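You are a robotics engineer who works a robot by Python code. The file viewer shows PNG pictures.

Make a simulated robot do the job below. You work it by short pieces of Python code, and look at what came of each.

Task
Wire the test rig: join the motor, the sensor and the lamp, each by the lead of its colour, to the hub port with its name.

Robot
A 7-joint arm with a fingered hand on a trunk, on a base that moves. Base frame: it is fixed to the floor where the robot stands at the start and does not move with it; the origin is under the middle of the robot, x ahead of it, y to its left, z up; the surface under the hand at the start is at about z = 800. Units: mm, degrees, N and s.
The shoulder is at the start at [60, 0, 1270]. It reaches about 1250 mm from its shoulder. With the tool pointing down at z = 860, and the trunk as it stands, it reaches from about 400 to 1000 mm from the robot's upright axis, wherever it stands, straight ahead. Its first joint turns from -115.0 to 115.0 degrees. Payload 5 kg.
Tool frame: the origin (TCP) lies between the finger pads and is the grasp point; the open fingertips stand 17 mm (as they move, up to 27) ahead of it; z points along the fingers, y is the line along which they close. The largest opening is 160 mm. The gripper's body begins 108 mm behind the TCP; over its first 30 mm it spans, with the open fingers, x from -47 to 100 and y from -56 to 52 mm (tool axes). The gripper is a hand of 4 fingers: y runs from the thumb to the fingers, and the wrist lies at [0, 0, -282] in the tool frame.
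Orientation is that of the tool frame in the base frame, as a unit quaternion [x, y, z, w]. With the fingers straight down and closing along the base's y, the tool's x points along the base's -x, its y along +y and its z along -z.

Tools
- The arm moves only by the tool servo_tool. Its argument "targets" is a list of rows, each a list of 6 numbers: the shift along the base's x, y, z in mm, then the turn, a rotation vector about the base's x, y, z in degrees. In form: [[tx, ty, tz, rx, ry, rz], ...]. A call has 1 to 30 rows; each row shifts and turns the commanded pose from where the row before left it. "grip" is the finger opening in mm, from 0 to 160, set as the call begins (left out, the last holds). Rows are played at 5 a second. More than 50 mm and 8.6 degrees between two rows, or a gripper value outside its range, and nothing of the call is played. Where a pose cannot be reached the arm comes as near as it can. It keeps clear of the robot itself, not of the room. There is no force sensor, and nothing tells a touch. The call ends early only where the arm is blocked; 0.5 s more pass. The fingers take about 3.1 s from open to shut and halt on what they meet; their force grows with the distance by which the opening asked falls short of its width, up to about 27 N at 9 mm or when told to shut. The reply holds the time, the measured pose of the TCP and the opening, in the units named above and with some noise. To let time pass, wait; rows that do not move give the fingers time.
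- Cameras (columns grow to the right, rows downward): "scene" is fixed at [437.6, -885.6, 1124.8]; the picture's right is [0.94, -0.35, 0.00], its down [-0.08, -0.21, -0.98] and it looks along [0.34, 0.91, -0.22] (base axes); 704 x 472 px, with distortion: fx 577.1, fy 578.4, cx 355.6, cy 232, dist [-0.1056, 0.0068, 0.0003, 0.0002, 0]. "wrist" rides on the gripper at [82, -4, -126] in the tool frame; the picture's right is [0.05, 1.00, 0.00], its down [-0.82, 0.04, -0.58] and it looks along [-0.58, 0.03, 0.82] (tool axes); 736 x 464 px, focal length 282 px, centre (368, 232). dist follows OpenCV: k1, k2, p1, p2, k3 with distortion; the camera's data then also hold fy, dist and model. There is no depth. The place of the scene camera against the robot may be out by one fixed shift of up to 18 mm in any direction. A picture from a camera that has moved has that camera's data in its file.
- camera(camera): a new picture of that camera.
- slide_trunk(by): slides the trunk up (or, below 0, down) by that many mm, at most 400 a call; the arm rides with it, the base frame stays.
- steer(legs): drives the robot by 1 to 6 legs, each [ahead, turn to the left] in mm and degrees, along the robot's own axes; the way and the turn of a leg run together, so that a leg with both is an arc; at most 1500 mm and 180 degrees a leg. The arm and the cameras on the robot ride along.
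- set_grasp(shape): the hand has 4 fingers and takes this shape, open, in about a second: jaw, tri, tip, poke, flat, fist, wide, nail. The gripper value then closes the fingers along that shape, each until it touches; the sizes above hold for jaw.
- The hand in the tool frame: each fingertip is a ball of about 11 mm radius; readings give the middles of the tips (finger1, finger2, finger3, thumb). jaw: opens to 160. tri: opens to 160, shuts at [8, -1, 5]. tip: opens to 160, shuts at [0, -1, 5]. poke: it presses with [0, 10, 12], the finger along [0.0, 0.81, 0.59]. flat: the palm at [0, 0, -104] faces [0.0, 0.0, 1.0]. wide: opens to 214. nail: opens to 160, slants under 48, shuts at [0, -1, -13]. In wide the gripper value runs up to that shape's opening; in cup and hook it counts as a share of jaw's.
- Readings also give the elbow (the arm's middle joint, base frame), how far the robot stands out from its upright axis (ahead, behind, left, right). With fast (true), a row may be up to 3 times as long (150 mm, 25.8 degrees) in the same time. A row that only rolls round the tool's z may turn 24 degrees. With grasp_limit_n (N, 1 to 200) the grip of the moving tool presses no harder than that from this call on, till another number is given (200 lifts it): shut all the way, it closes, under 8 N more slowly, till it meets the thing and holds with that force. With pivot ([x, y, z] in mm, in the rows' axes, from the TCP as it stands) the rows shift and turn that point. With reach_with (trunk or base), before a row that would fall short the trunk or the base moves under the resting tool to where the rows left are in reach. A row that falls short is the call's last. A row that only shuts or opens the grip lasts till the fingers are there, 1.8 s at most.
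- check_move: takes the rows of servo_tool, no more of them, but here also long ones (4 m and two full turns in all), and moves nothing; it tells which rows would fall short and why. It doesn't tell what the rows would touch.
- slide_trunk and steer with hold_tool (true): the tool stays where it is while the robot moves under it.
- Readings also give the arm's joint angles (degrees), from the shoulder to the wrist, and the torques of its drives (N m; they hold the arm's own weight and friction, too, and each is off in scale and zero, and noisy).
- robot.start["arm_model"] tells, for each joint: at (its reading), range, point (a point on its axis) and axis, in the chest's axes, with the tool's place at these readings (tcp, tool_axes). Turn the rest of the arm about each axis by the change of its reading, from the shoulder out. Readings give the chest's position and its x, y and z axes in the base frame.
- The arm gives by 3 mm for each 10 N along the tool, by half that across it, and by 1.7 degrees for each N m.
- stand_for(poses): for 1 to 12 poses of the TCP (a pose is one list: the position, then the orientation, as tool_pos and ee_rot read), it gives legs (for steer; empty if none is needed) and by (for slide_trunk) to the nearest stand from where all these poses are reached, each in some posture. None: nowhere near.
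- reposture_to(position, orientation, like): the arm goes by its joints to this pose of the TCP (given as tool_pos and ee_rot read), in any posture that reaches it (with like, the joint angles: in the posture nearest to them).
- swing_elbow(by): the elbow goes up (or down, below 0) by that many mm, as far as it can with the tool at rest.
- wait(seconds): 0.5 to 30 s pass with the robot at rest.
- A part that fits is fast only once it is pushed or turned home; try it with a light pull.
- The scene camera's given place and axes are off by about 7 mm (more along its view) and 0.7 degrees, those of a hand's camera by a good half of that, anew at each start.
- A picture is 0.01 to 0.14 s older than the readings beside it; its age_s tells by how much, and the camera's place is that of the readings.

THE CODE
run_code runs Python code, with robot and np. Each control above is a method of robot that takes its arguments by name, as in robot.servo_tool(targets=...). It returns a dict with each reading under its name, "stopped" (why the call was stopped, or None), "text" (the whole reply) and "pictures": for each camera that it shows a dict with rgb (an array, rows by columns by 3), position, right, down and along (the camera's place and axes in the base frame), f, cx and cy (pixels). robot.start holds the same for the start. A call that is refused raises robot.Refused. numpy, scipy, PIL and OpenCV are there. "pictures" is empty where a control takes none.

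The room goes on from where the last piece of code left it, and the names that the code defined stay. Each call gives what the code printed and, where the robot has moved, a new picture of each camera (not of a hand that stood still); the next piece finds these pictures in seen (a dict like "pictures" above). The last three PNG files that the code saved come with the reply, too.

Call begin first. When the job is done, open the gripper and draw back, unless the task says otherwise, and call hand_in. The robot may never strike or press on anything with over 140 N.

Request:
begin()

```text
The code runs in /workdir/runs/start0.
clock: 0.0
tool_pos: [603.3, -300.0, 1052.5]
ee_rot: [0.001, 1.0, 0.001, 0.0]
width: 159.7
shape: jaw
fingertips: [[30.9, 90.0, 7.8], [-0.4, 89.9, 6.7], [-29.8, 89.9, 5.7], [-0.1, -91.7, 4.6]]
joint angles: [47.1, 34.2, 23.1, 109.7, -20.0, 40.0, -102.0]
joint torques: [-2.17, -35.09, -0.39, -11.66, -0.05, 0.55, -0.12]
elbow: [285.5, -219.0, 1662.1]
trunk travel left (down, up): [-625.0, 365.0]
robot x, y, heading: [-0.1, -1.2, -0.3]
stands out: [665.0, 310.0, 350.0, 408.0]
chest position: [0.2, -0.1, 1270.4]
chest axes: [[1.0, 0.0, -0.0001], [0.0, 1.0, 0.0001], [0.0001, -0.0001, 1.0]]
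at 0 s; pictures: scene, wrist
```

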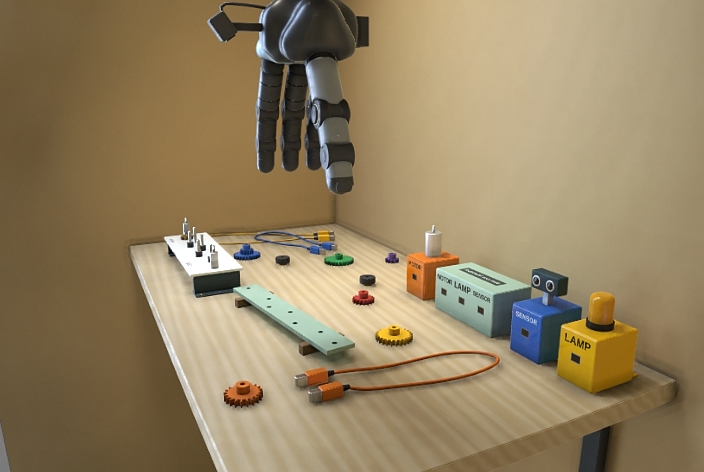

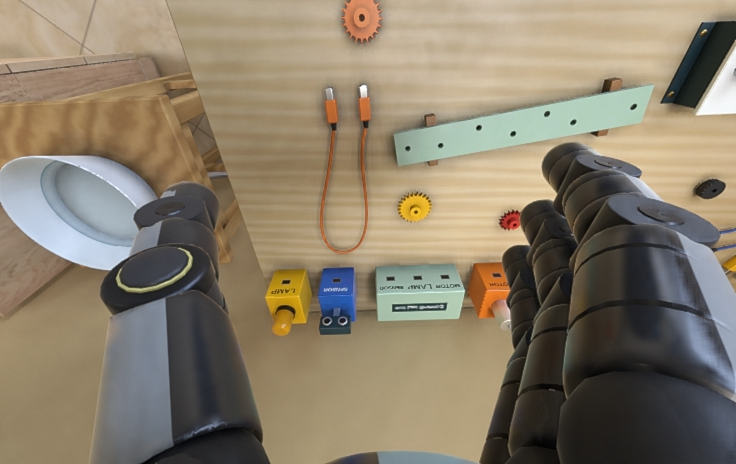

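```python
import cv2, json
from PIL import Image
s=robot.start
for k,v in s.items():
    if k!='pictures': print(k, v)
for c,p in s['pictures'].items():
    print(c,{k:v for k,v in p.items() if k!='rgb'})
def save(rgb,name,box=None,z=3):
    im=Image.fromarray(rgb)
    if box: im=im.crop(box)
    im=im.resize((int(im.width*z),int(im.height*z)),Image.LANCZOS)
    im.save(name)
save(s['pictures']['scene']['rgb'],'a.png',(380,200,680,420),4)
save(s['pictures']['scene']['rgb'],'b.png',(140,190,440,430),4)
save(s['pictures']['wrist']['rgb'],'c.png',(240,60,540,360),4)
```

```text
stopped None
text clock: 0.0
tool_pos: [603.3, -300.0, 1052.5]
ee_rot: [0.001, 1.0, 0.001, 0.0]
width: 159.7
shape: jaw
fingertips: [[30.9, 90.0, 7.8], [-0.4, 89.9, 6.7], [-29.8, 89.9, 5.7], [-0.1, -91.7, 4.6]]
joint angles: [47.1, 34.2, 23.1, 109.7, -20.0, 40.0, -102.0]
joint torques: [-2.17, -35.09, -0.39, -11.66, -0.05, 0.55, -0.12]
elbow: [285.5, -219.0, 1662.1]
trunk travel left (down, up): [-625.0, 365.0]
robot x, y, heading: [-0.1, -1.2, -0.3]
stands out: [665.0, 310.0, 350.0, 408.0]
chest position: [0.2, -0.1, 1270.4]
chest axes: [[1.0, 0.0, -0.0001], [0.0, 1.0, 0.0001], [0.0001, -0.0001, 1.0]]
clock 0.0
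tool_pos [603.3, -300.0, 1052.5]
ee_rot [0.001, 1.0, 0.001, 0.0]
width 159.7
shape jaw
fingertips [[30.9, 90.0, 7.8], [-0.4, 89.9, 6.7], [-29.8, 89.9, 5.7], [-0.1, -91.7, 4.6]]
joint angles [47.1, 34.2, 23.1, 109.7, -20.0, 40.0, -102.0]
joint torques [-2.17, -35.09, -0.39, -11.66, -0.05, 0.55, -0.12]
elbow [285.5, -219.0, 1662.1]
trunk travel left (down, up) [-625.0, 365.0]
robot x, y, heading [-0.1, -1.2, -0.3]
stands out [665.0, 310.0, 350.0, 408.0]
chest position [0.2, -0.1, 1270.4]
chest axes [[1.0, 0.0, -0.0001], [0.0, 1.0, 0.0001], [0.0001, -0.0001, 1.0]]
arm_model {'at': [47.08, 34.22, 23.13, 109.73, -20.02, 39.99, -102.04], 'range': [[-112.0, 112.0], [-18.0, 155.0], [-147.0, 147.0], [2.0, 147.0], [-164.0, 164.0], [-115.0, 115.0], [-172.0, 172.0]], 'point': [[59.9, 0.1, -99.9], [59.9, 0.1, 0.1], [117.3, -61.6, 123.9], [285.9, -218.0, 390.5], [405.9, -258.6, 303.7], [603.0, -300.4, 63.7], [603.0, -300.4, -6.3]], 'axis': [[0.0001, -0.0001, -1.0], [0.7323, 0.681, 0.0], [0.3829, -0.4118, 0.8269], [0.4523, 0.8641, 0.2209], [0.6289, -0.1334, -0.7659], [0.2085, 0.978, 0.0009], [0.0006, 0.0008, -1.0]], 'slides': [False, False, False, False, False, False, False], 'tcp': [603.2, -300.2, -218.0], 'tool_axes': [[-1.0, -0.0001, -0.0006], [-0.0001, 1.0, 0.0008], [0.0006, 0.0008, -1.0]]}
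scene {'position': array([ 437.6, -885.6, 1124.8]), 'right': array([ 0.9357, -0.3527,  0.    ]), 'down': array([-0.0778, -0.2065, -0.9754]), 'along': array([ 0.344 ,  0.9127, -0.2207]), 'f': 577.1, 'cx': 355.6, 'cy': 232.0, 'fy': 578.4, 'dist': array([-0.1056,  0.0068,  0.0003,  0.0002,  0.    ]), 'model': 'radial', 'age_s': 0.056}
wrist {'position': array([ 521.2, -304.3, 1178.1]), 'right': array([-5.300e-02,  9.986e-01,  1.000e-04]), 'down': array([0.8148, 0.0432, 0.5781]), 'along': array([ 0.5772,  0.0307, -0.816 ]), 'f': 282.4, 'cx': 368.0, 'cy': 232.0, 'age_s': 0.033}
at 0 s; pictures: a.png, b.png, c.png
```

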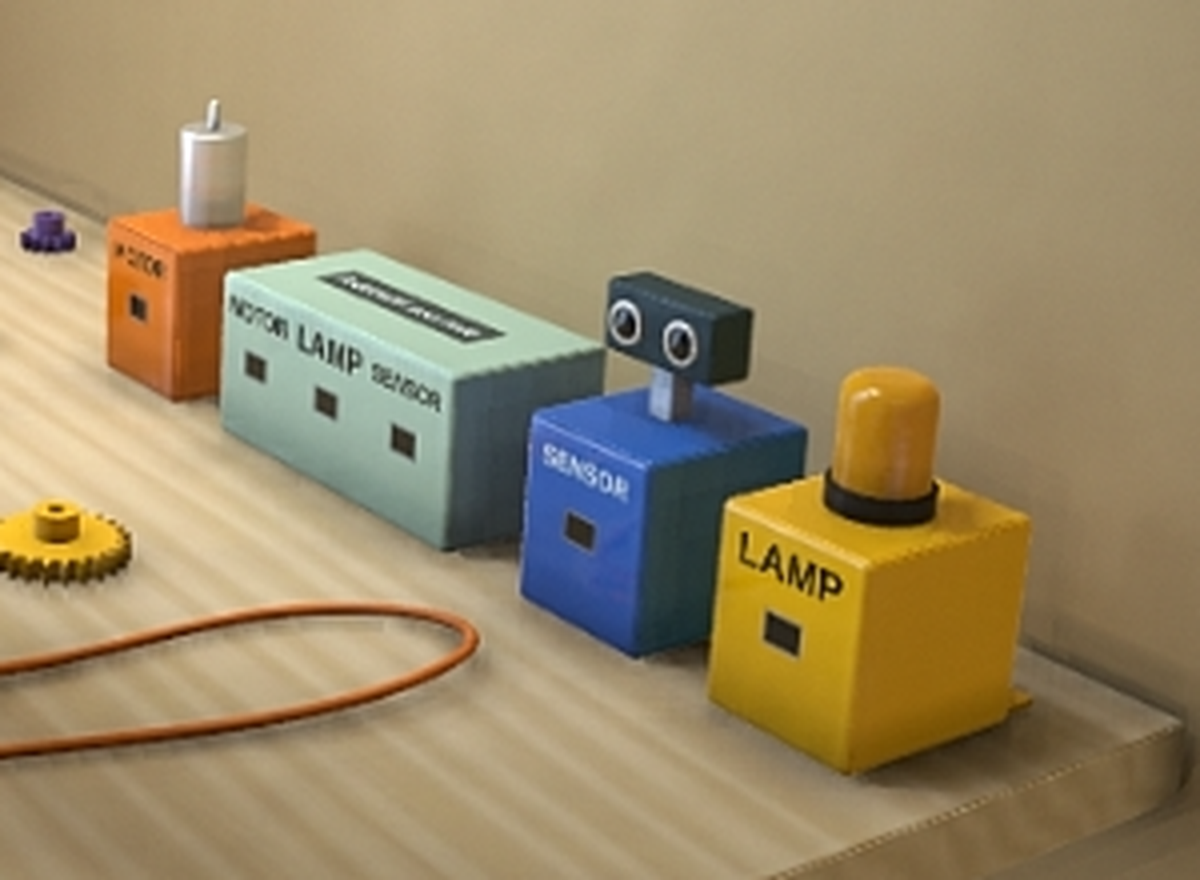

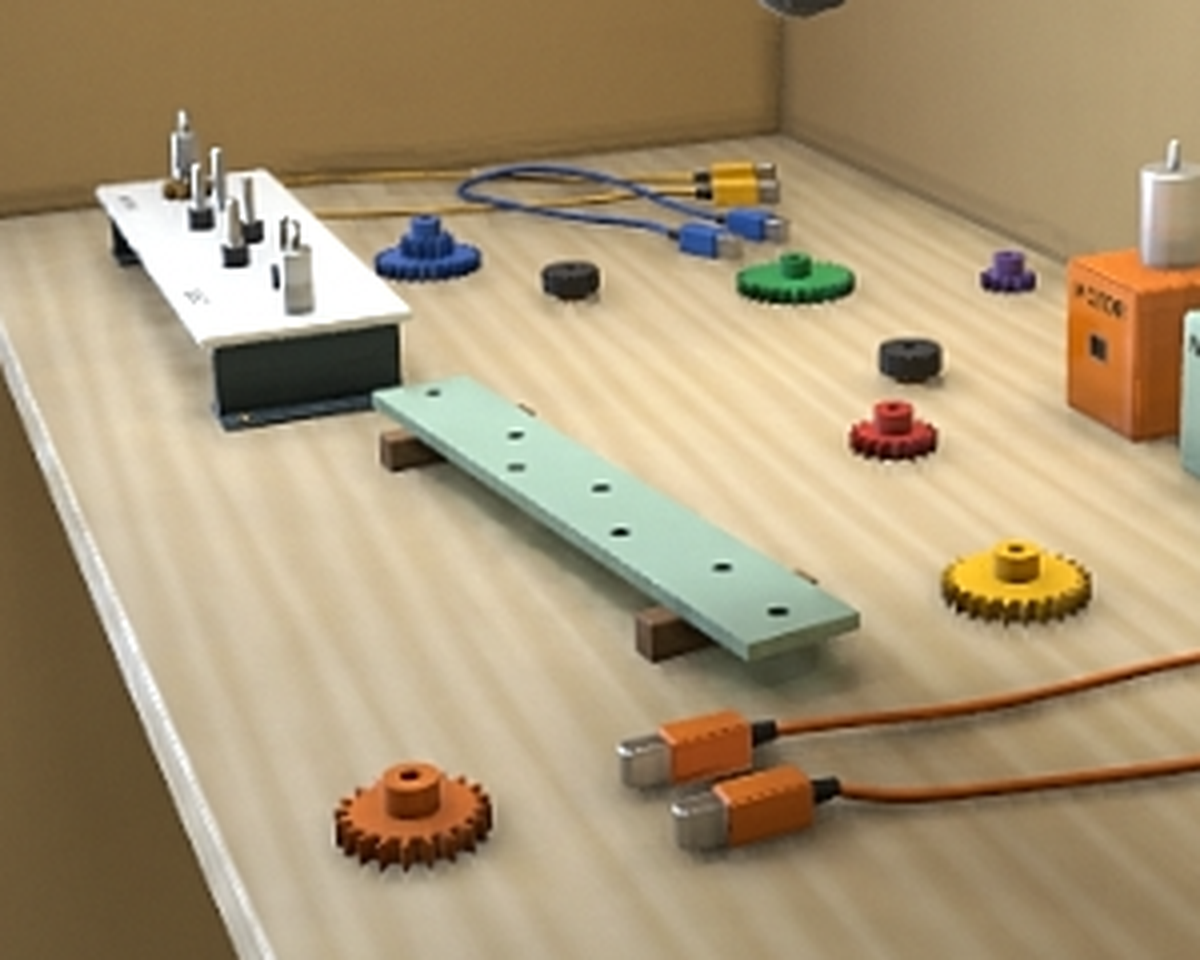

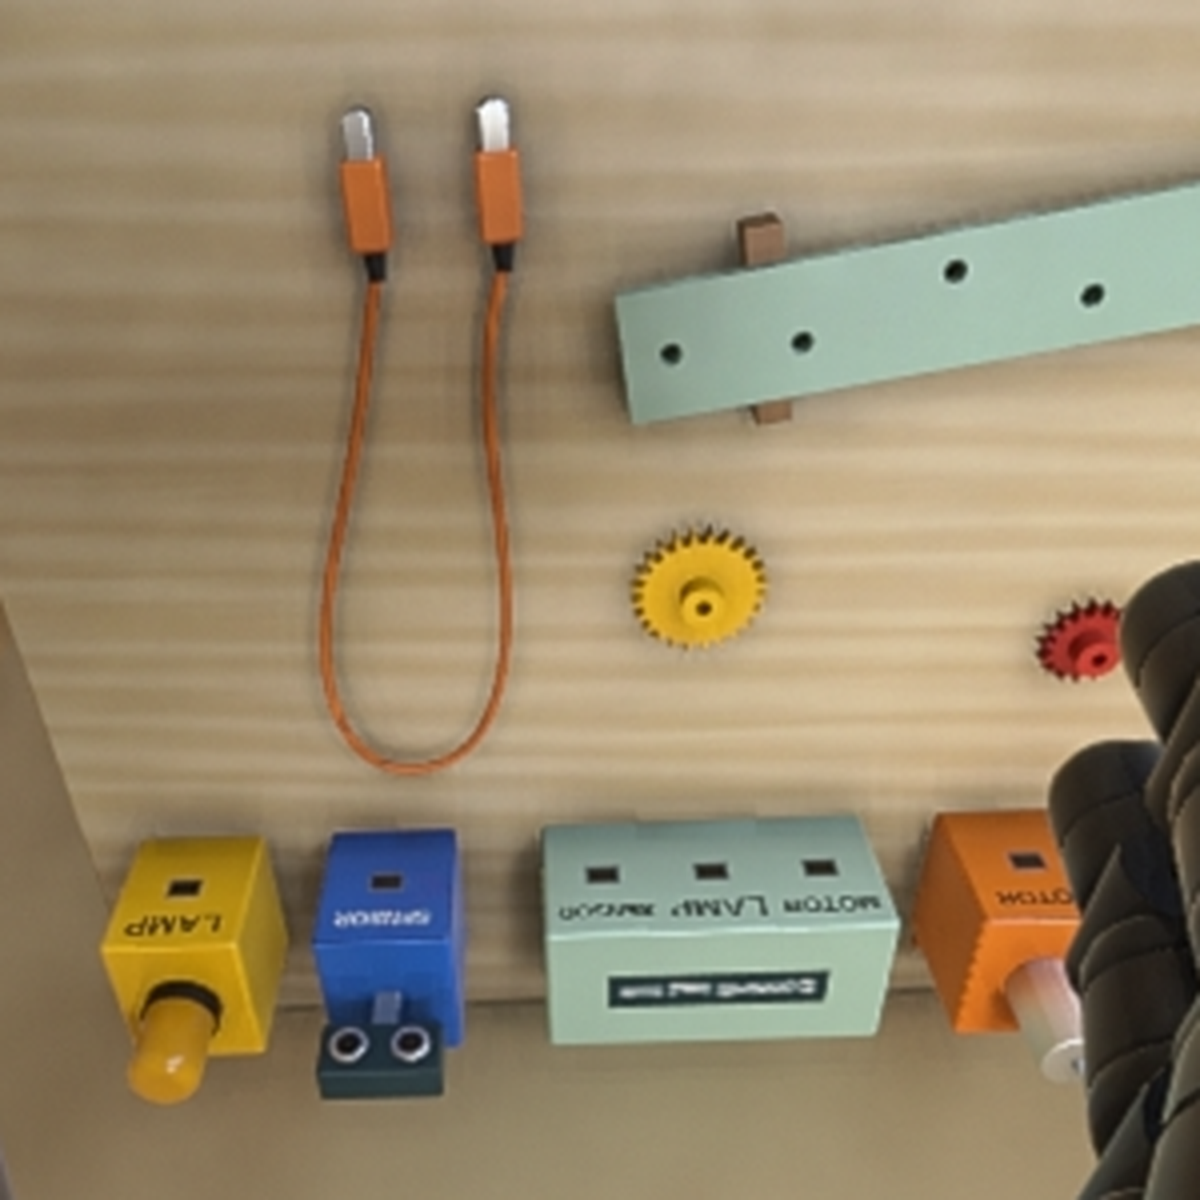

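```python
from scipy.spatial.transform import Rotation as Rot
np.set_printoptions(precision=1,suppress=True,linewidth=160)
def ray(p,u,v):
    fy=p.get('fy',p['f'])
    x=(u-p['cx'])/p['f']; y=(v-p['cy'])/fy
    if 'dist' in p and p['dist'] is not None:
        K=np.array([[p['f'],0,p['cx']],[0,fy,p['cy']],[0,0,1.]])
        x,y=cv2.undistortPoints(np.array([[[u,v]]],float),K,np.array(p['dist'],float))[0,0]
    d=np.array(p['right'])*x+np.array(p['down'])*y+np.array(p['along'])
    return np.array(p['position'],float),d/np.linalg.norm(d)
def onz(p,u,v,z):
    o,d=ray(p,u,v); return o+d*(z-o[2])/d[2]
def onx(p,u,v,x):
    o,d=ray(p,u,v); return o+d*(x-o[0])/d[0]
def proj(p,X):
    X=np.atleast_2d(np.array(X,float))-np.array(p['position'])
    c=np.stack([X@p['right'],X@p['down'],X@p['along']],1)
    x=c[:,0]/c[:,2]; y=c[:,1]/c[:,2]
    if 'dist' in p and p['dist'] is not None:
        k1,k2,p1,p2,k3=p['dist']; r2=x*x+y*y; f=1+k1*r2+k2*r2**2+k3*r2**3
        x,y=x*f+2*p1*x*y+p2*(r2+2*x*x), y*f+p1*(r2+2*y*y)+2*p2*x*y
    return np.stack([x*p['f']+p['cx'],y*p.get('fy',p['f'])+p['cy']],1).squeeze()
def tri(obs):
    A=np.zeros((3,3));b=np.zeros(3);L=[]
    for p,u,v in obs:
        o,d=ray(p,u,v);M=np.eye(3)-np.outer(d,d);A+=M;b+=M@o;L.append((o,M))
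    X=np.linalg.solve(A,b)
    return X,[round(float(np.linalg.norm(M@(X-o))),1) for o,M in L]
S0=s['pictures']['scene'];W0=s['pictures']['wrist']
def cw(u,v): return (W0,240+u/4-.5,60+v/4-.5)
def ca(u,v): return (S0,380+u/4-.5,200+v/4-.5)
def cb(u,v): return (S0,140+u/4-.5,190+v/4-.5)
for n,o in dict(lamp=[cw(184,887),ca(782,633)],sens=[cw(386,881),ca(579,529)],hS=[cw(602,874),ca(403,441)],hL=[cw(710,871),ca(326,402)],hM=[cw(819,867),ca(255,367)],mot=[cw(1026,860),ca(138,307)],
  lampbase=[cw(140,840),ca(852,773)],lamptop=[cw(103,950),ca(866,566)],hubbase=[cw(543,827),ca(445,549)],hubtop=[cw(548,936),ca(455,380)],
  yg=[cw(704,607),cb(1016,548)],p1=[cw(365,203),cb(762,782)],p2=[cw(498,193),cb(705,724)],hole=[cw(671,353),cb(777,610)]).items():
    print(n,*tri(o))
for n,uv in dict(b1=(700,238),b2=(746,222),y1=(738,184),y2=(735,170),bl=(462,185),green=(796,280),purple=(1008,275),blk=(570,275),blueg=(427,262),corner=(778,132)).items():
    print(n,onz(*cb(*uv),808))
```

```text
lamp [ 869.6 -424.3  845.5] [4.8, 4.8]
sens [ 862.  -340.4  845.7] [5.1, 5.1]
hS [ 854.5 -251.4  844.8] [5.4, 5.4]
hL [ 850.3 -207.1  844.9] [5.4, 5.4]
hM [ 845.9 -162.7  844.8] [5.5, 5.5]
mot [837.8 -79.2 845. ] [5.9, 5.9]
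lampbase [ 874.2 -451.5  814.4] [5.3, 5.3]
lamptop [ 874.1 -449.3  875.5] [3.7, 3.7]
hubbase [ 857.8 -275.   814. ] [5.5, 5.5]
hubtop [ 859.7 -273.8  873.7] [4.4, 4.4]
yg [ 735.  -225.2  828.7] [6.1, 6.1]
p1 [ 604.9 -345.2  826.5] [6.8, 6.8]
p2 [ 600.3 -306.4  826.6] [7.0, 7.0]
hole [ 641.9 -250.3  832. ] [6.1, 6.1]
b1 [787. 298. 808.]
b2 [821.8 323.7 808. ]
y1 [846.2 415.7 808. ]
y2 [856.1 452.9 808. ]
bl [688.5 472.2 808. ]
green [808.3 197.7 808. ]
purple [914.3 168.1 808. ]
blk [701.6 248.  808. ]
blueg [636.3 299.9 808. ]
corner [917.8 552.8 808. ]
at 0 s; pictures: none, as the robot has not moved
```

```python
LOG=[]
st={'pos':np.array(s['tool_pos']),'R':Rot.from_quat(s['ee_rot'])}
def upd(r):
    global last
    last=r
    if 'tool_pos' in r:
        st['pos']=np.array(r['tool_pos'],float); st['R']=Rot.from_quat(r['ee_rot'])
    return r
r=upd(robot.set_grasp(shape='tip')); print(r['text'])
a=robot.camera(camera='scene'); print(a['text']); print(a.keys())
b=robot.camera(camera='wrist')
Image.fromarray(np.vstack([np.pad(a['pictures']['scene']['rgb'],((0,0),(0,32),(0,0))),b['pictures']['wrist']['rgb']])).save('a.png')
r=upd(robot.servo_tool(targets=[[0,0,0,0,0,0]]*10,grip=16)); print(r['text'])
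a=robot.camera(camera='scene')
b=robot.camera(camera='wrist')
Image.fromarray(np.vstack([np.pad(a['pictures']['scene']['rgb'],((0,0),(0,32),(0,0))),b['pictures']['wrist']['rgb']])).save('b.png')
r=upd(robot.set_grasp(shape='nail')); print(r['text'])
r=upd(robot.servo_tool(targets=[[0,0,0,0,0,0]]*10,grip=16)); print(r['text'])
```

```text
clock: 0.9
tool_pos: [603.3, -300.0, 1052.5]
ee_rot: [0.001, 1.0, 0.001, 0.0]
width: 159.7
shape: tip
fingertips: [[29.8, 123.1, -13.7], [-0.4, 89.9, 6.7], [-29.2, 122.5, -14.5], [0.7, -93.0, 4.1]]
joint angles: [47.1, 34.2, 23.1, 109.7, -20.0, 40.0, -102.0]
joint torques: [-1.8, -34.07, 0.89, -10.98, -0.07, 0.48, 0.02]
elbow: [285.5, -219.0, 1662.1]
trunk travel left (down, up): [-625.0, 365.0]
robot x, y, heading: [-0.1, -1.2, -0.3]
stands out: [665.0, 310.0, 350.0, 409.0]
chest position: [0.2, -0.1, 1270.4]
chest axes: [[1.0, 0.0, -0.0001], [0.0, 1.0, 0.0001], [0.0001, -0.0001, 1.0]]
taken
dict_keys(['stopped', 'text', 'taken', 'pictures'])
clock: 5.7
tool_pos: [603.3, -300.0, 1052.5]
ee_rot: [0.001, 1.0, 0.001, 0.0]
width: 16.6
shape: tip
fingertips: [[30.3, 122.5, -12.9], [-0.5, 17.7, 5.6], [-30.2, 123.0, -12.9], [-0.4, -20.9, 4.6]]
joint angles: [47.1, 34.2, 23.1, 109.7, -20.0, 40.0, -102.0]
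joint torques: [-2.46, -34.08, 1.34, -11.7, 0.0, 0.3, -0.1]
elbow: [285.5, -219.0, 1662.1]
joints allow a turn about the tool's z of: [340.0, -100.0]
trunk travel left (down, up): [-625.0, 365.0]
robot x, y, heading: [-0.1, -1.2, -0.3]
stands out: [665.0, 310.0, 350.0, 377.0]
chest position: [0.2, -0.1, 1270.4]
chest axes: [[1.0, 0.0, -0.0001], [0.0, 1.0, 0.0001], [0.0001, -0.0001, 1.0]]
clock: 6.5
tool_pos: [603.3, -300.0, 1052.4]
ee_rot: [0.001, 1.0, 0.001, 0.0]
width: 158.3
shape: nail
fingertips: [[30.3, 122.5, -12.9], [-0.5, 87.8, 6.4], [-30.2, 123.0, -12.9], [0.1, -87.9, 6.9]]
joint angles: [47.1, 34.2, 23.1, 109.7, -20.0, 40.0, -102.0]
joint torques: [-1.97, -34.27, 0.72, -12.36, 0.0, 0.42, -0.15]
elbow: [285.5, -219.0, 1662.1]
trunk travel left (down, up): [-625.0, 365.0]
robot x, y, heading: [-0.1, -1.2, -0.3]
stands out: [665.0, 310.0, 350.0, 405.0]
chest position: [0.2, -0.1, 1270.4]
chest axes: [[1.0, 0.0, -0.0001], [0.0, 1.0, 0.0001], [0.0001, -0.0001, 1.0]]
clock: 11.6
tool_pos: [603.3, -300.0, 1052.4]
ee_rot: [0.001, 1.0, 0.001, 0.0]
width: 15.4
shape: nail
fingertips: [[30.5, 121.1, -12.7], [-0.3, 18.3, -12.8], [-30.1, 120.7, -11.3], [0.5, -21.1, -13.8]]
joint angles: [47.1, 34.2, 23.1, 109.7, -20.0, 40.0, -102.0]
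joint torques: [-1.2, -33.62, 1.57, -12.01, 0.11, 0.44, -0.12]
elbow: [285.5, -219.0, 1662.1]
joints allow a turn about the tool's z of: [340.0, -100.0]
trunk travel left (down, up): [-625.0, 365.0]
robot x, y, heading: [-0.1, -1.2, -0.3]
stands out: [665.0, 310.0, 350.0, 388.0]
chest position: [0.2, -0.1, 1270.4]
chest axes: [[1.0, 0.0, -0.0001], [0.0, 1.0, 0.0001], [0.0001, -0.0001, 1.0]]
at 12 s; pictures: scene, wrist, a.png, b.png
```

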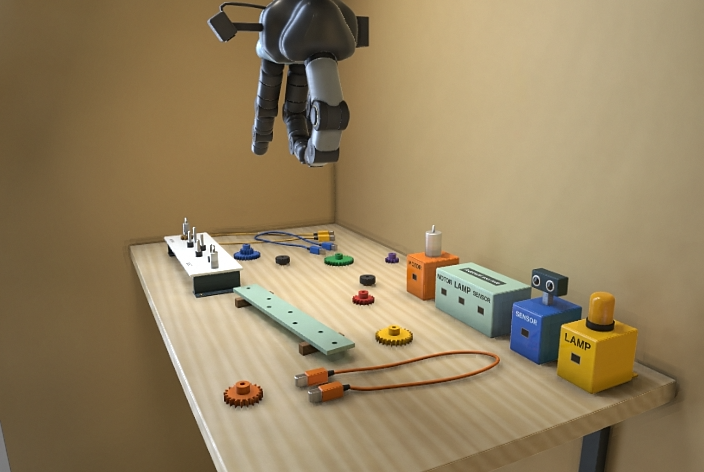

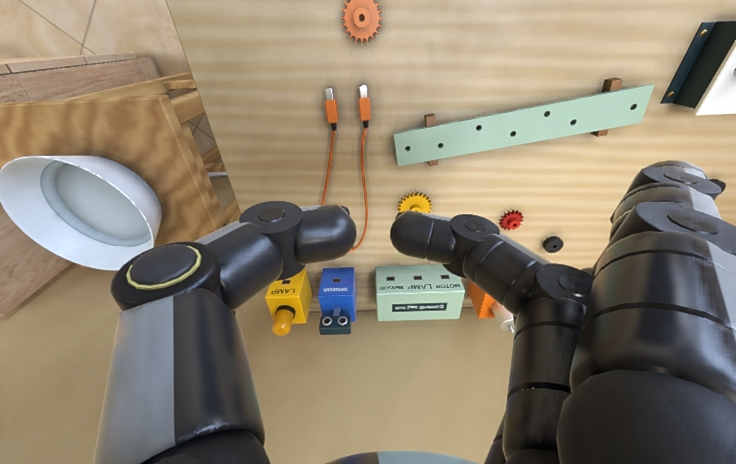

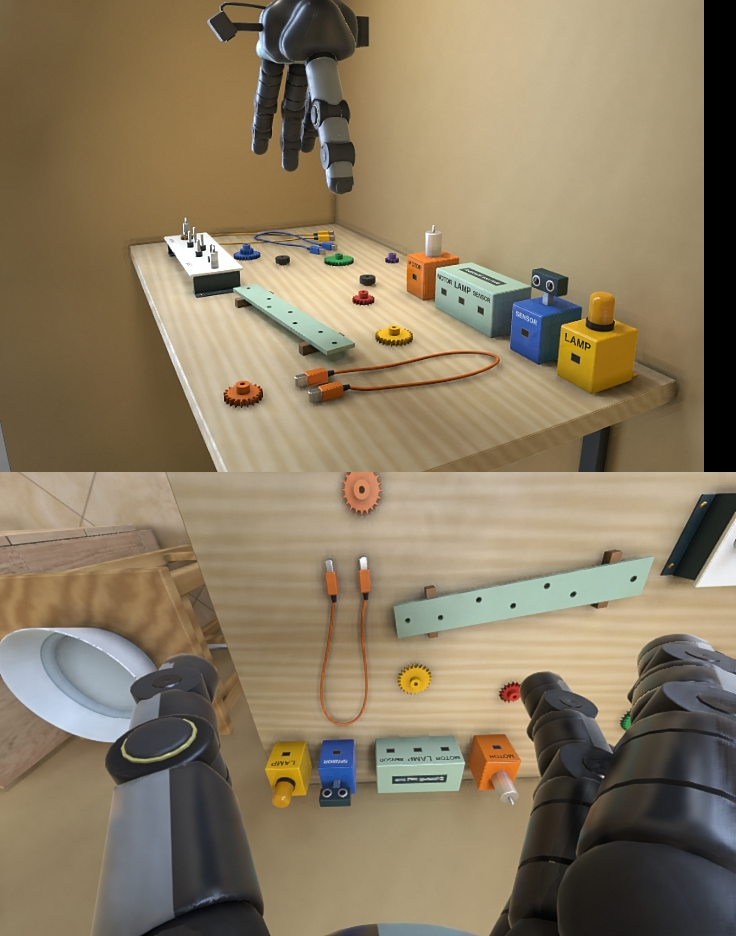

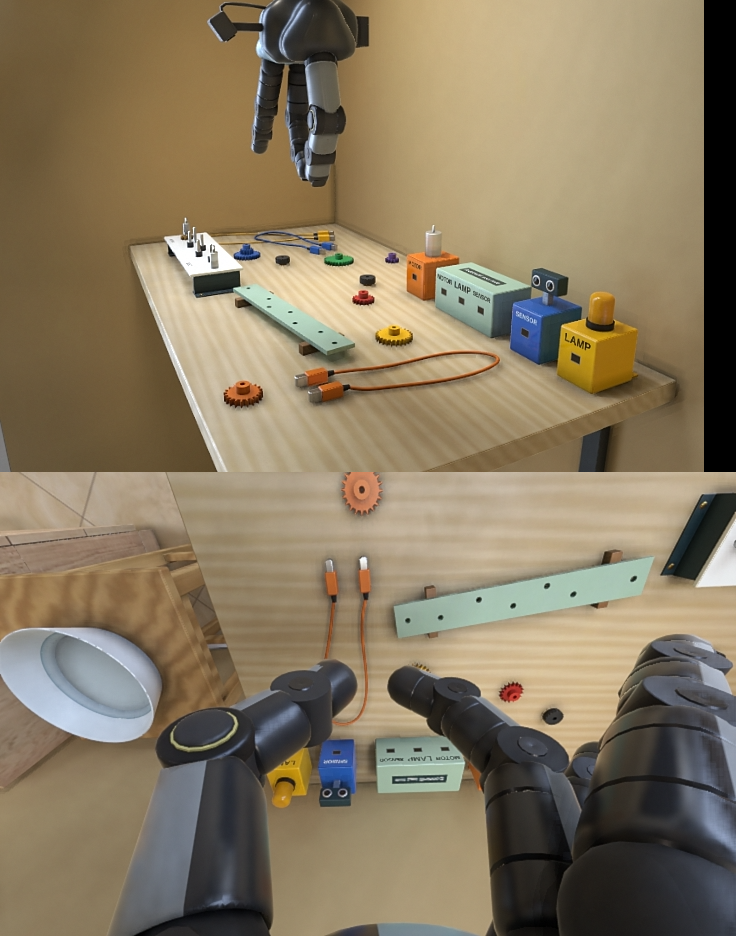

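```python
RD=Rot.from_quat([0,1,0,0])
def ori(yaw=0,tilt=0,roll=0):
    # tilt>0: fingers lean toward the heading (+x at yaw 0); roll about the heading
    return Rot.from_euler('z',yaw,degrees=True)*Rot.from_euler('x',roll,degrees=True)*Rot.from_euler('y',-tilt,degrees=True)*RD
cmd={'pos':st['pos'].copy(),'R':st['R']}
def sync():
    cmd['pos']=st['pos'].copy();cmd['R']=st['R']
def rows_to(pos,R,step=30,astep=6,p0=None,R0=None):
    p0=cmd['pos'] if p0 is None else p0; R0=cmd['R'] if R0 is None else R0
    d=np.array(pos,float)-p0; rv=np.degrees((R*R0.inv()).as_rotvec())
    n=max(1,int(np.ceil(max(np.linalg.norm(d)/step,np.linalg.norm(rv)/astep))))
    return [list(np.r_[d,rv]/n)]*n
def brief(r=None):
    r=r or last
    e=np.degrees((st['R']*cmd['R'].inv()).as_rotvec())
    print('t',r.get('clock'),'pos',st['pos'],'err',st['pos']-cmd['pos'],'rot err',e,'w',r.get('width'),'q',np.array(r.get('joint angles')),'STOP '+str(r['stopped']) if r['stopped'] else '')
def play(rows,**kw):
    for i in range(0,len(rows),30):
        ch=rows[i:i+30]
        r=upd(robot.servo_tool(targets=[[float(x) for x in q] for q in ch],**kw))
        for q in ch:
            cmd['pos']=cmd['pos']+np.array(q[:3]); cmd['R']=Rot.from_rotvec(np.radians(q[3:]))*cmd['R']
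        if r['stopped']:
            print(r['text']); sync(); raise RuntimeError('stopped: '+str(r['stopped']))
    return r
def goto(pos=None,R=None,step=30,astep=6,quiet=False,**kw):
    pos=cmd['pos'] if pos is None else pos; R=cmd['R'] if R is None else R
    r=play(rows_to(pos,R,step,astep),**kw)
    if not quiet: brief()
    return r
def rel(d,**kw): return goto(cmd['pos']+np.array(d,float),**kw)
def grip(w,n=3,**kw):
    r=play([[0]*6]*n,grip=w,**kw); brief(); return r
V={}
def snap(name,scene=False):
    p=robot.camera(camera='wrist')['pictures']['wrist']
    p['tp']=st['pos'].copy();p['tR']=st['R'];V[name]=p
    if scene:
        q=robot.camera(camera='scene')['pictures']['scene'];q['tp']=st['pos'].copy();q['tR']=st['R'];V['s_'+name]=q
    return p
def sheet(names,fn,cols=2,flip=False):
    ims=[V[n]['rgb'][:464,:736] for n in names]
    ims=[np.pad(i,((0,464-i.shape[0]),(0,736-i.shape[1]),(0,0))) for i in ims]
    if flip: ims=[i[::-1,::-1] for i in ims]
    while len(ims)%cols: ims.append(np.zeros_like(ims[0]))
    Image.fromarray(np.vstack([np.hstack(ims[i:i+cols]) for i in range(0,len(ims),cols)])).save(fn)
upd(robot.set_grasp(shape='tip'))
V['w0']=W0;W0['tp']=np.array(s['tool_pos']);W0['tR']=Rot.from_quat(s['ee_rot'])
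goto([620,-150,1050],ori(0,0),grip=160); snap('a1')
goto([620,50,1050]); snap('a2')
goto([620,230,1050]); snap('a3',True)
sheet(['a1','a2','a3','s_a3'],'a.png')
print(last['text'])
```

```text
t 14.2 pos [ 617.7 -149.9 1049.4] err [-2.3  0.1 -0.6] rot err [-0.1  0.  -0.1] w 159.7 q [ 33.9  30.9  23.3 116.4 -20.1  36.5 -87.3] 
t 16.1 pos [ 619.7   48.7 1047.8] err [-0.3 -1.3 -2.2] rot err [-0.1  0.  -0.1] w 159.7 q [ 14.5  29.9  23.5 118.6 -20.3  35.3 -67. ] 
t 17.8 pos [ 619.9  229.2 1050.2] err [-0.1 -0.8  0.2] rot err [-0.1  0.  -0.2] w 159.7 q [ -3.7  33.1  23.5 112.2 -20.5  38.8 -50. ] 
clock: 17.8
tool_pos: [619.9, 229.2, 1050.2]
ee_rot: [0.002, 1.0, -0.001, 0.0]
width: 159.7
shape: tip
fingertips: [[29.9, 118.6, -9.6], [-0.3, 89.7, 8.0], [-30.1, 119.6, -10.6], [0.2, -93.1, 3.2]]
joint angles: [-3.7, 33.1, 23.5, 112.2, -20.5, 38.8, -50.0]
joint torques: [-2.78, -33.37, 1.59, -11.17, 0.09, 0.3, -0.03]
elbow: [362.5, 35.1, 1666.3]
joints allow a turn about the tool's z of: [290.0, -160.0]
trunk travel left (down, up): [-625.0, 365.0]
robot x, y, heading: [-0.1, -1.2, -0.3]
stands out: [689.0, 310.0, 364.0, 350.0]
chest position: [0.2, -0.2, 1270.4]
chest axes: [[1.0, -0.0001, -0.0001], [0.0001, 1.0, 0.0002], [0.0001, -0.0002, 1.0]]
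at 18 s; pictures: scene, wrist, a.png
```

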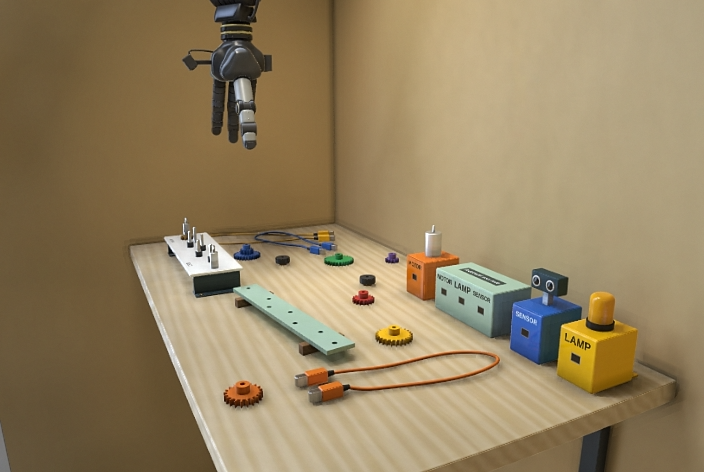

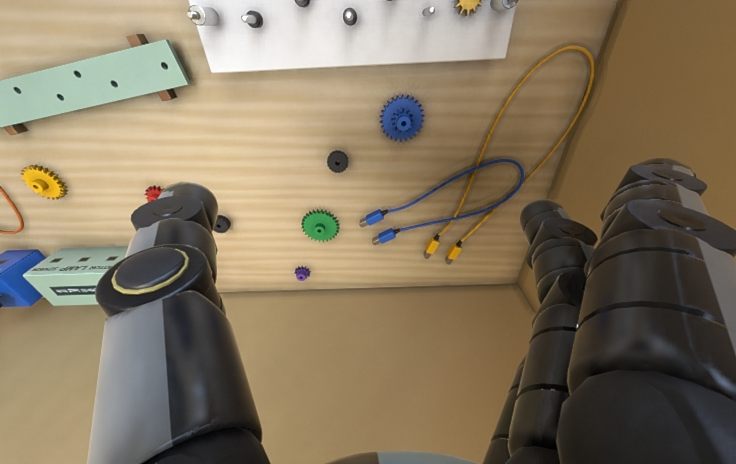

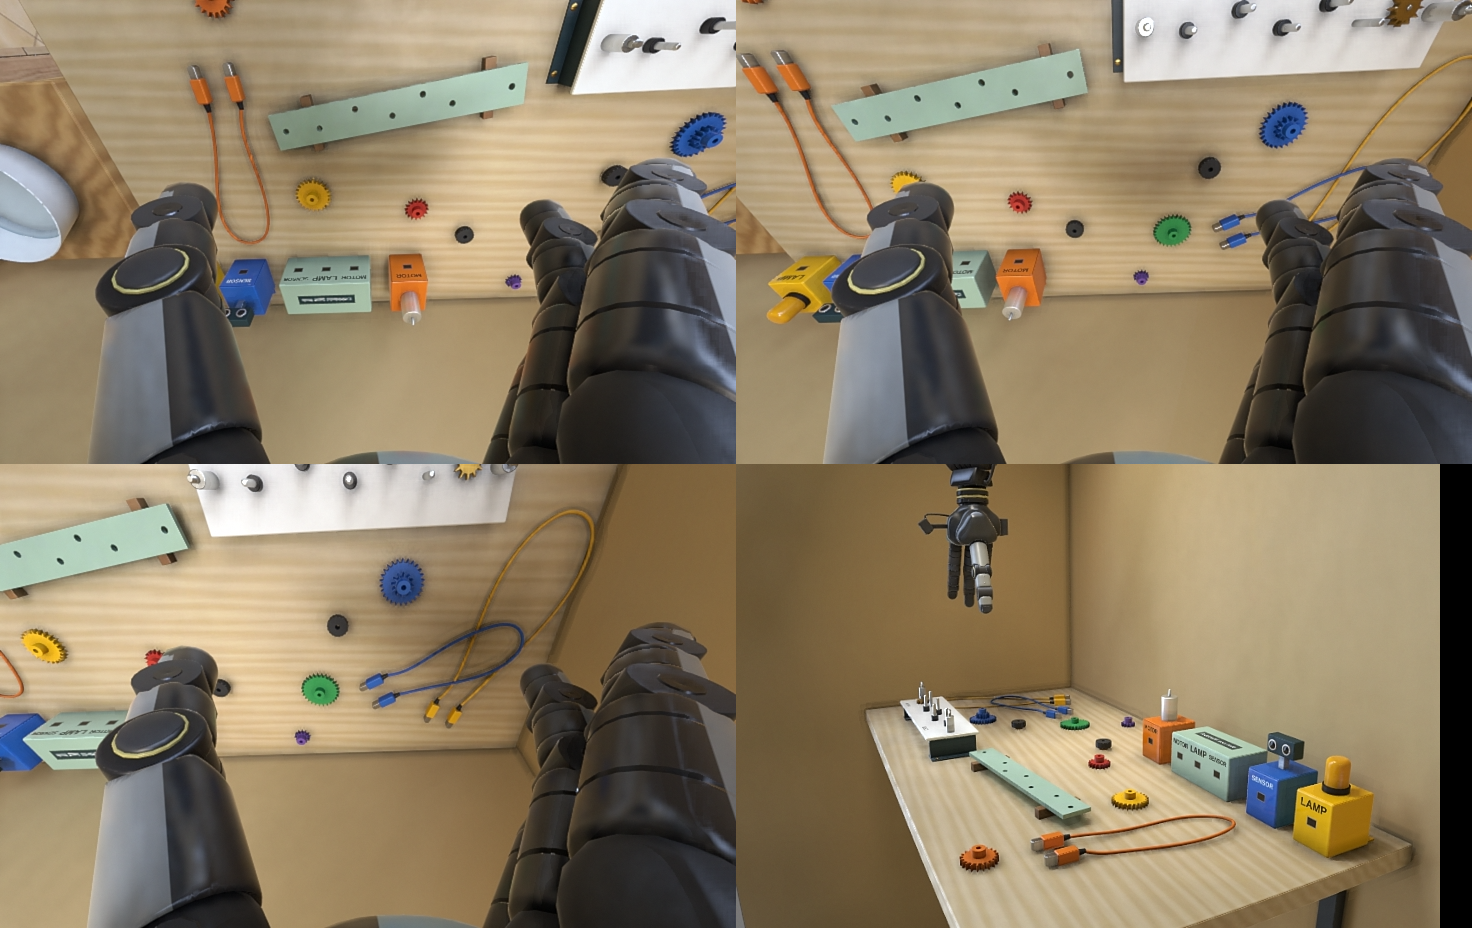

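```python
def settle(t=0.6):
    return upd(robot.wait(seconds=t))
def look(name,pos=None,R=None,scene=False,**kw):
    goto(pos,R,quiet=True,**kw); settle(); brief(); return snap(name,scene)
goto([660,-100,1030])
look('b1',[780,-205,1000],ori(5,0))
look('b2',[780,-205,930],ori(5,30))
look('b3',[770,-90,920],ori(5,35))
look('b4',[790,-380,920],ori(5,35),True)
sheet(['b1','b2','b3','b4'],'a.png',flip=True)
```

```text
t 20.7 pos [ 660.1 -100.6 1029.5] err [ 0.1 -0.6 -0.5] rot err [ 0.1 -0.   0. ] w 159.7 q [ 27.5  35.3  22.6 111.9 -21.3  37.  -81.4] 
t 23.0 pos [ 779.5 -206.8  997.5] err [-0.5 -1.8 -2.5] rot err [-0.1 -0.  -0.1] w 159.7 q [ 30.9  49.2  22.5  88.5 -23.7  47.  -94.1] 
t 25.3 pos [ 780.5 -206.   927.6] err [ 0.5 -1.  -2.4] rot err [-0.2 -0.1  0.2] w 159.7 q [ 34.4  48.8  17.5 109.3 -28.8  -3.6 -91.8] 
t 27.1 pos [770.5 -89.9 914.8] err [ 0.5  0.1 -5.2] rot err [-0.2  0.2  0.1] w 159.7 q [ 15.9  47.1   6.1 117.6 -18.1 -18.7 -89.3] 
t 30.2 pos [ 788.1 -380.4  916.9] err [-1.9 -0.4 -3.1] rot err [-0.2  0.2  0.1] w 159.7 q [ 60.9  61.3  37.1  96.8 -49.5   6.5 -94.5]
at 30 s; pictures: scene, wrist, a.png
```

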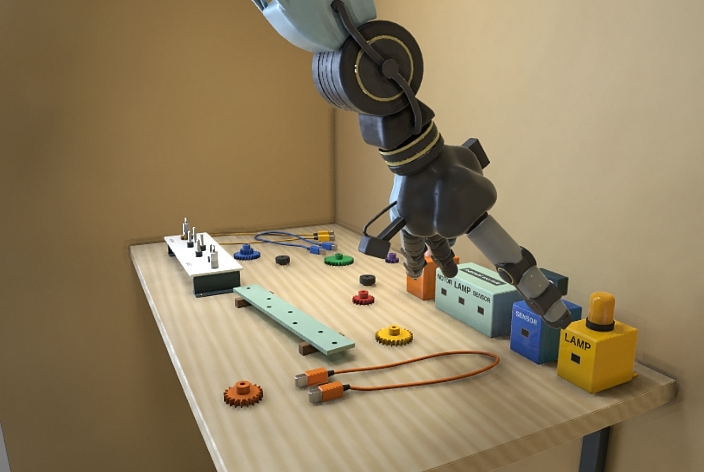

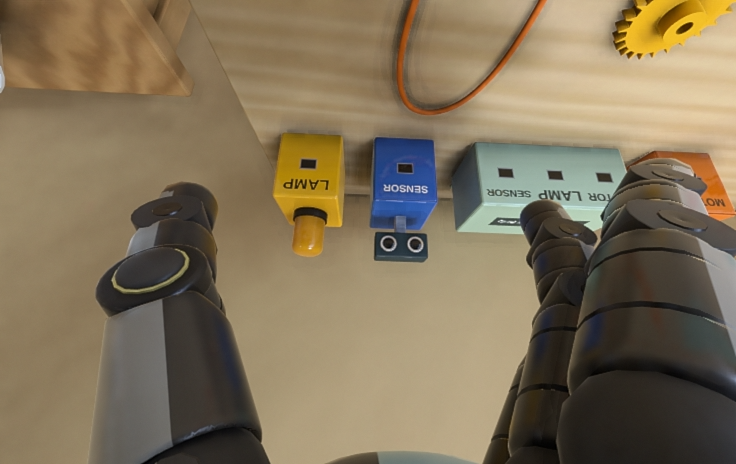

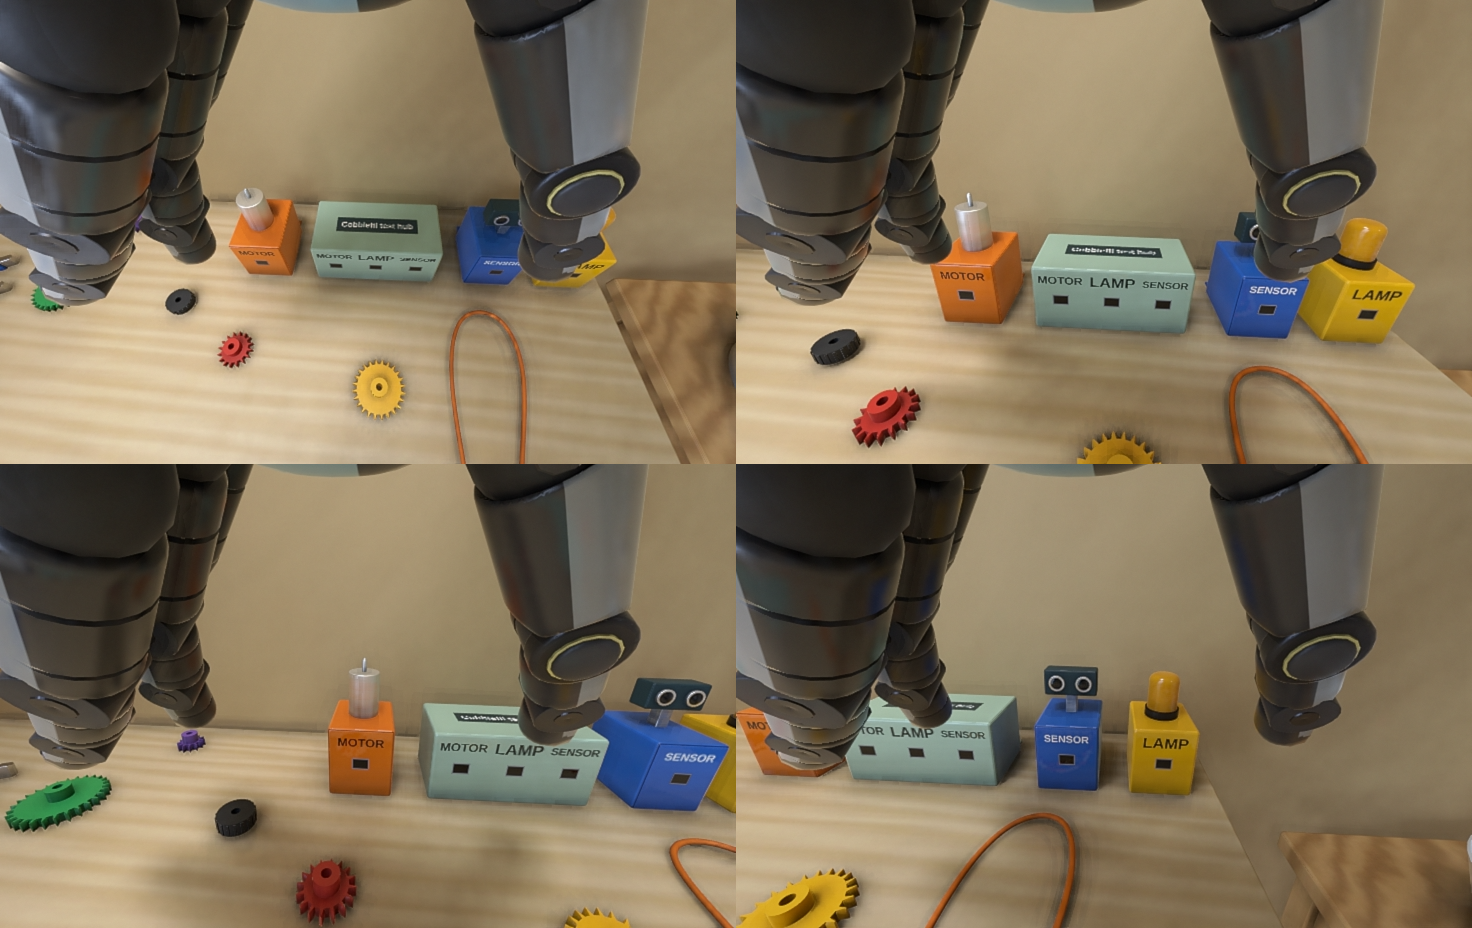

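```python
goto([720,-300,1000],ori(0,10))
look('c1',[640,-300,930],ori(0,0))
look('c2',[680,-200,950],ori(0,-20))
look('c3',[650,-150,960],ori(60,0))
look('c4',[620,-200,960],ori(-60,0),True)
sheet(['c1','c2','c3','c4'],'a.png',flip=True)
save(V['b2']['rgb'][::-1,::-1],'b.png',(190,230,490,350),5)
save(V['b4']['rgb'][::-1,::-1],'c.png',(190,230,490,350),5)
print(last['text'])
```

```text
t 31.9 pos [ 719.  -299.7  998.9] err [-1.   0.3 -1.1] rot err [-0.4 -0.2  0.1] w 159.7 q [ 51.4  47.3  35.2 100.9 -38.9  34.  -86.1] 
t 33.7 pos [ 641.3 -301.8  930.3] err [ 1.3 -1.8  0.3] rot err [-0.2 -0.   0.1] w 159.7 q [ 50.   50.1  30.2 104.5 -40.6  36.6 -85.2] 
t 35.6 pos [ 679.4 -200.9  948.4] err [-0.6 -0.9 -1.6] rot err [ 0.  -0.2  0.2] w 159.7 q [ 35.8  56.2  30.5  89.4 -33.   64.2 -82.1] 
t 38.8 pos [ 651.  -150.4  960.3] err [ 1.  -0.4  0.3] rot err [-0.3 -0.2  0.3] w 159.7 q [  47.3   49.1   43.   112.   -52.9   40.7 -121.2] 
t 43.9 pos [ 618.9 -201.   960. ] err [-1.1 -1.   0. ] rot err [-0.2  0.1 -0. ] w 159.7 q [ 32.9  40.   16.5 114.2 -22.6  29.  -30.2] 
clock: 43.9
tool_pos: [618.9, -201.0, 960.0]
ee_rot: [0.5, 0.866, -0.002, 0.0]
width: 159.7
shape: tip
fingertips: [[29.9, 118.6, -9.6], [-0.3, 89.7, 8.0], [-30.1, 119.6, -10.6], [0.2, -93.1, 3.2]]
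joint angles: [32.9, 40.0, 16.5, 114.2, -22.6, 29.0, -30.2]
joint torques: [-3.12, -35.66, 0.24, -8.85, -0.07, 0.29, -0.17]
elbow: [361.9, -179.7, 1626.4]
trunk travel left (down, up): [-625.0, 365.0]
robot x, y, heading: [-0.1, -1.2, -0.3]
stands out: [756.0, 310.0, 350.0, 350.0]
chest position: [-0.6, -0.8, 1269.5]
chest axes: [[1.0, 0.0, -0.0001], [0.0, 1.0, 0.0001], [0.0001, -0.0001, 1.0]]
at 44 s; pictures: scene, wrist, a.png, b.png, c.png
```

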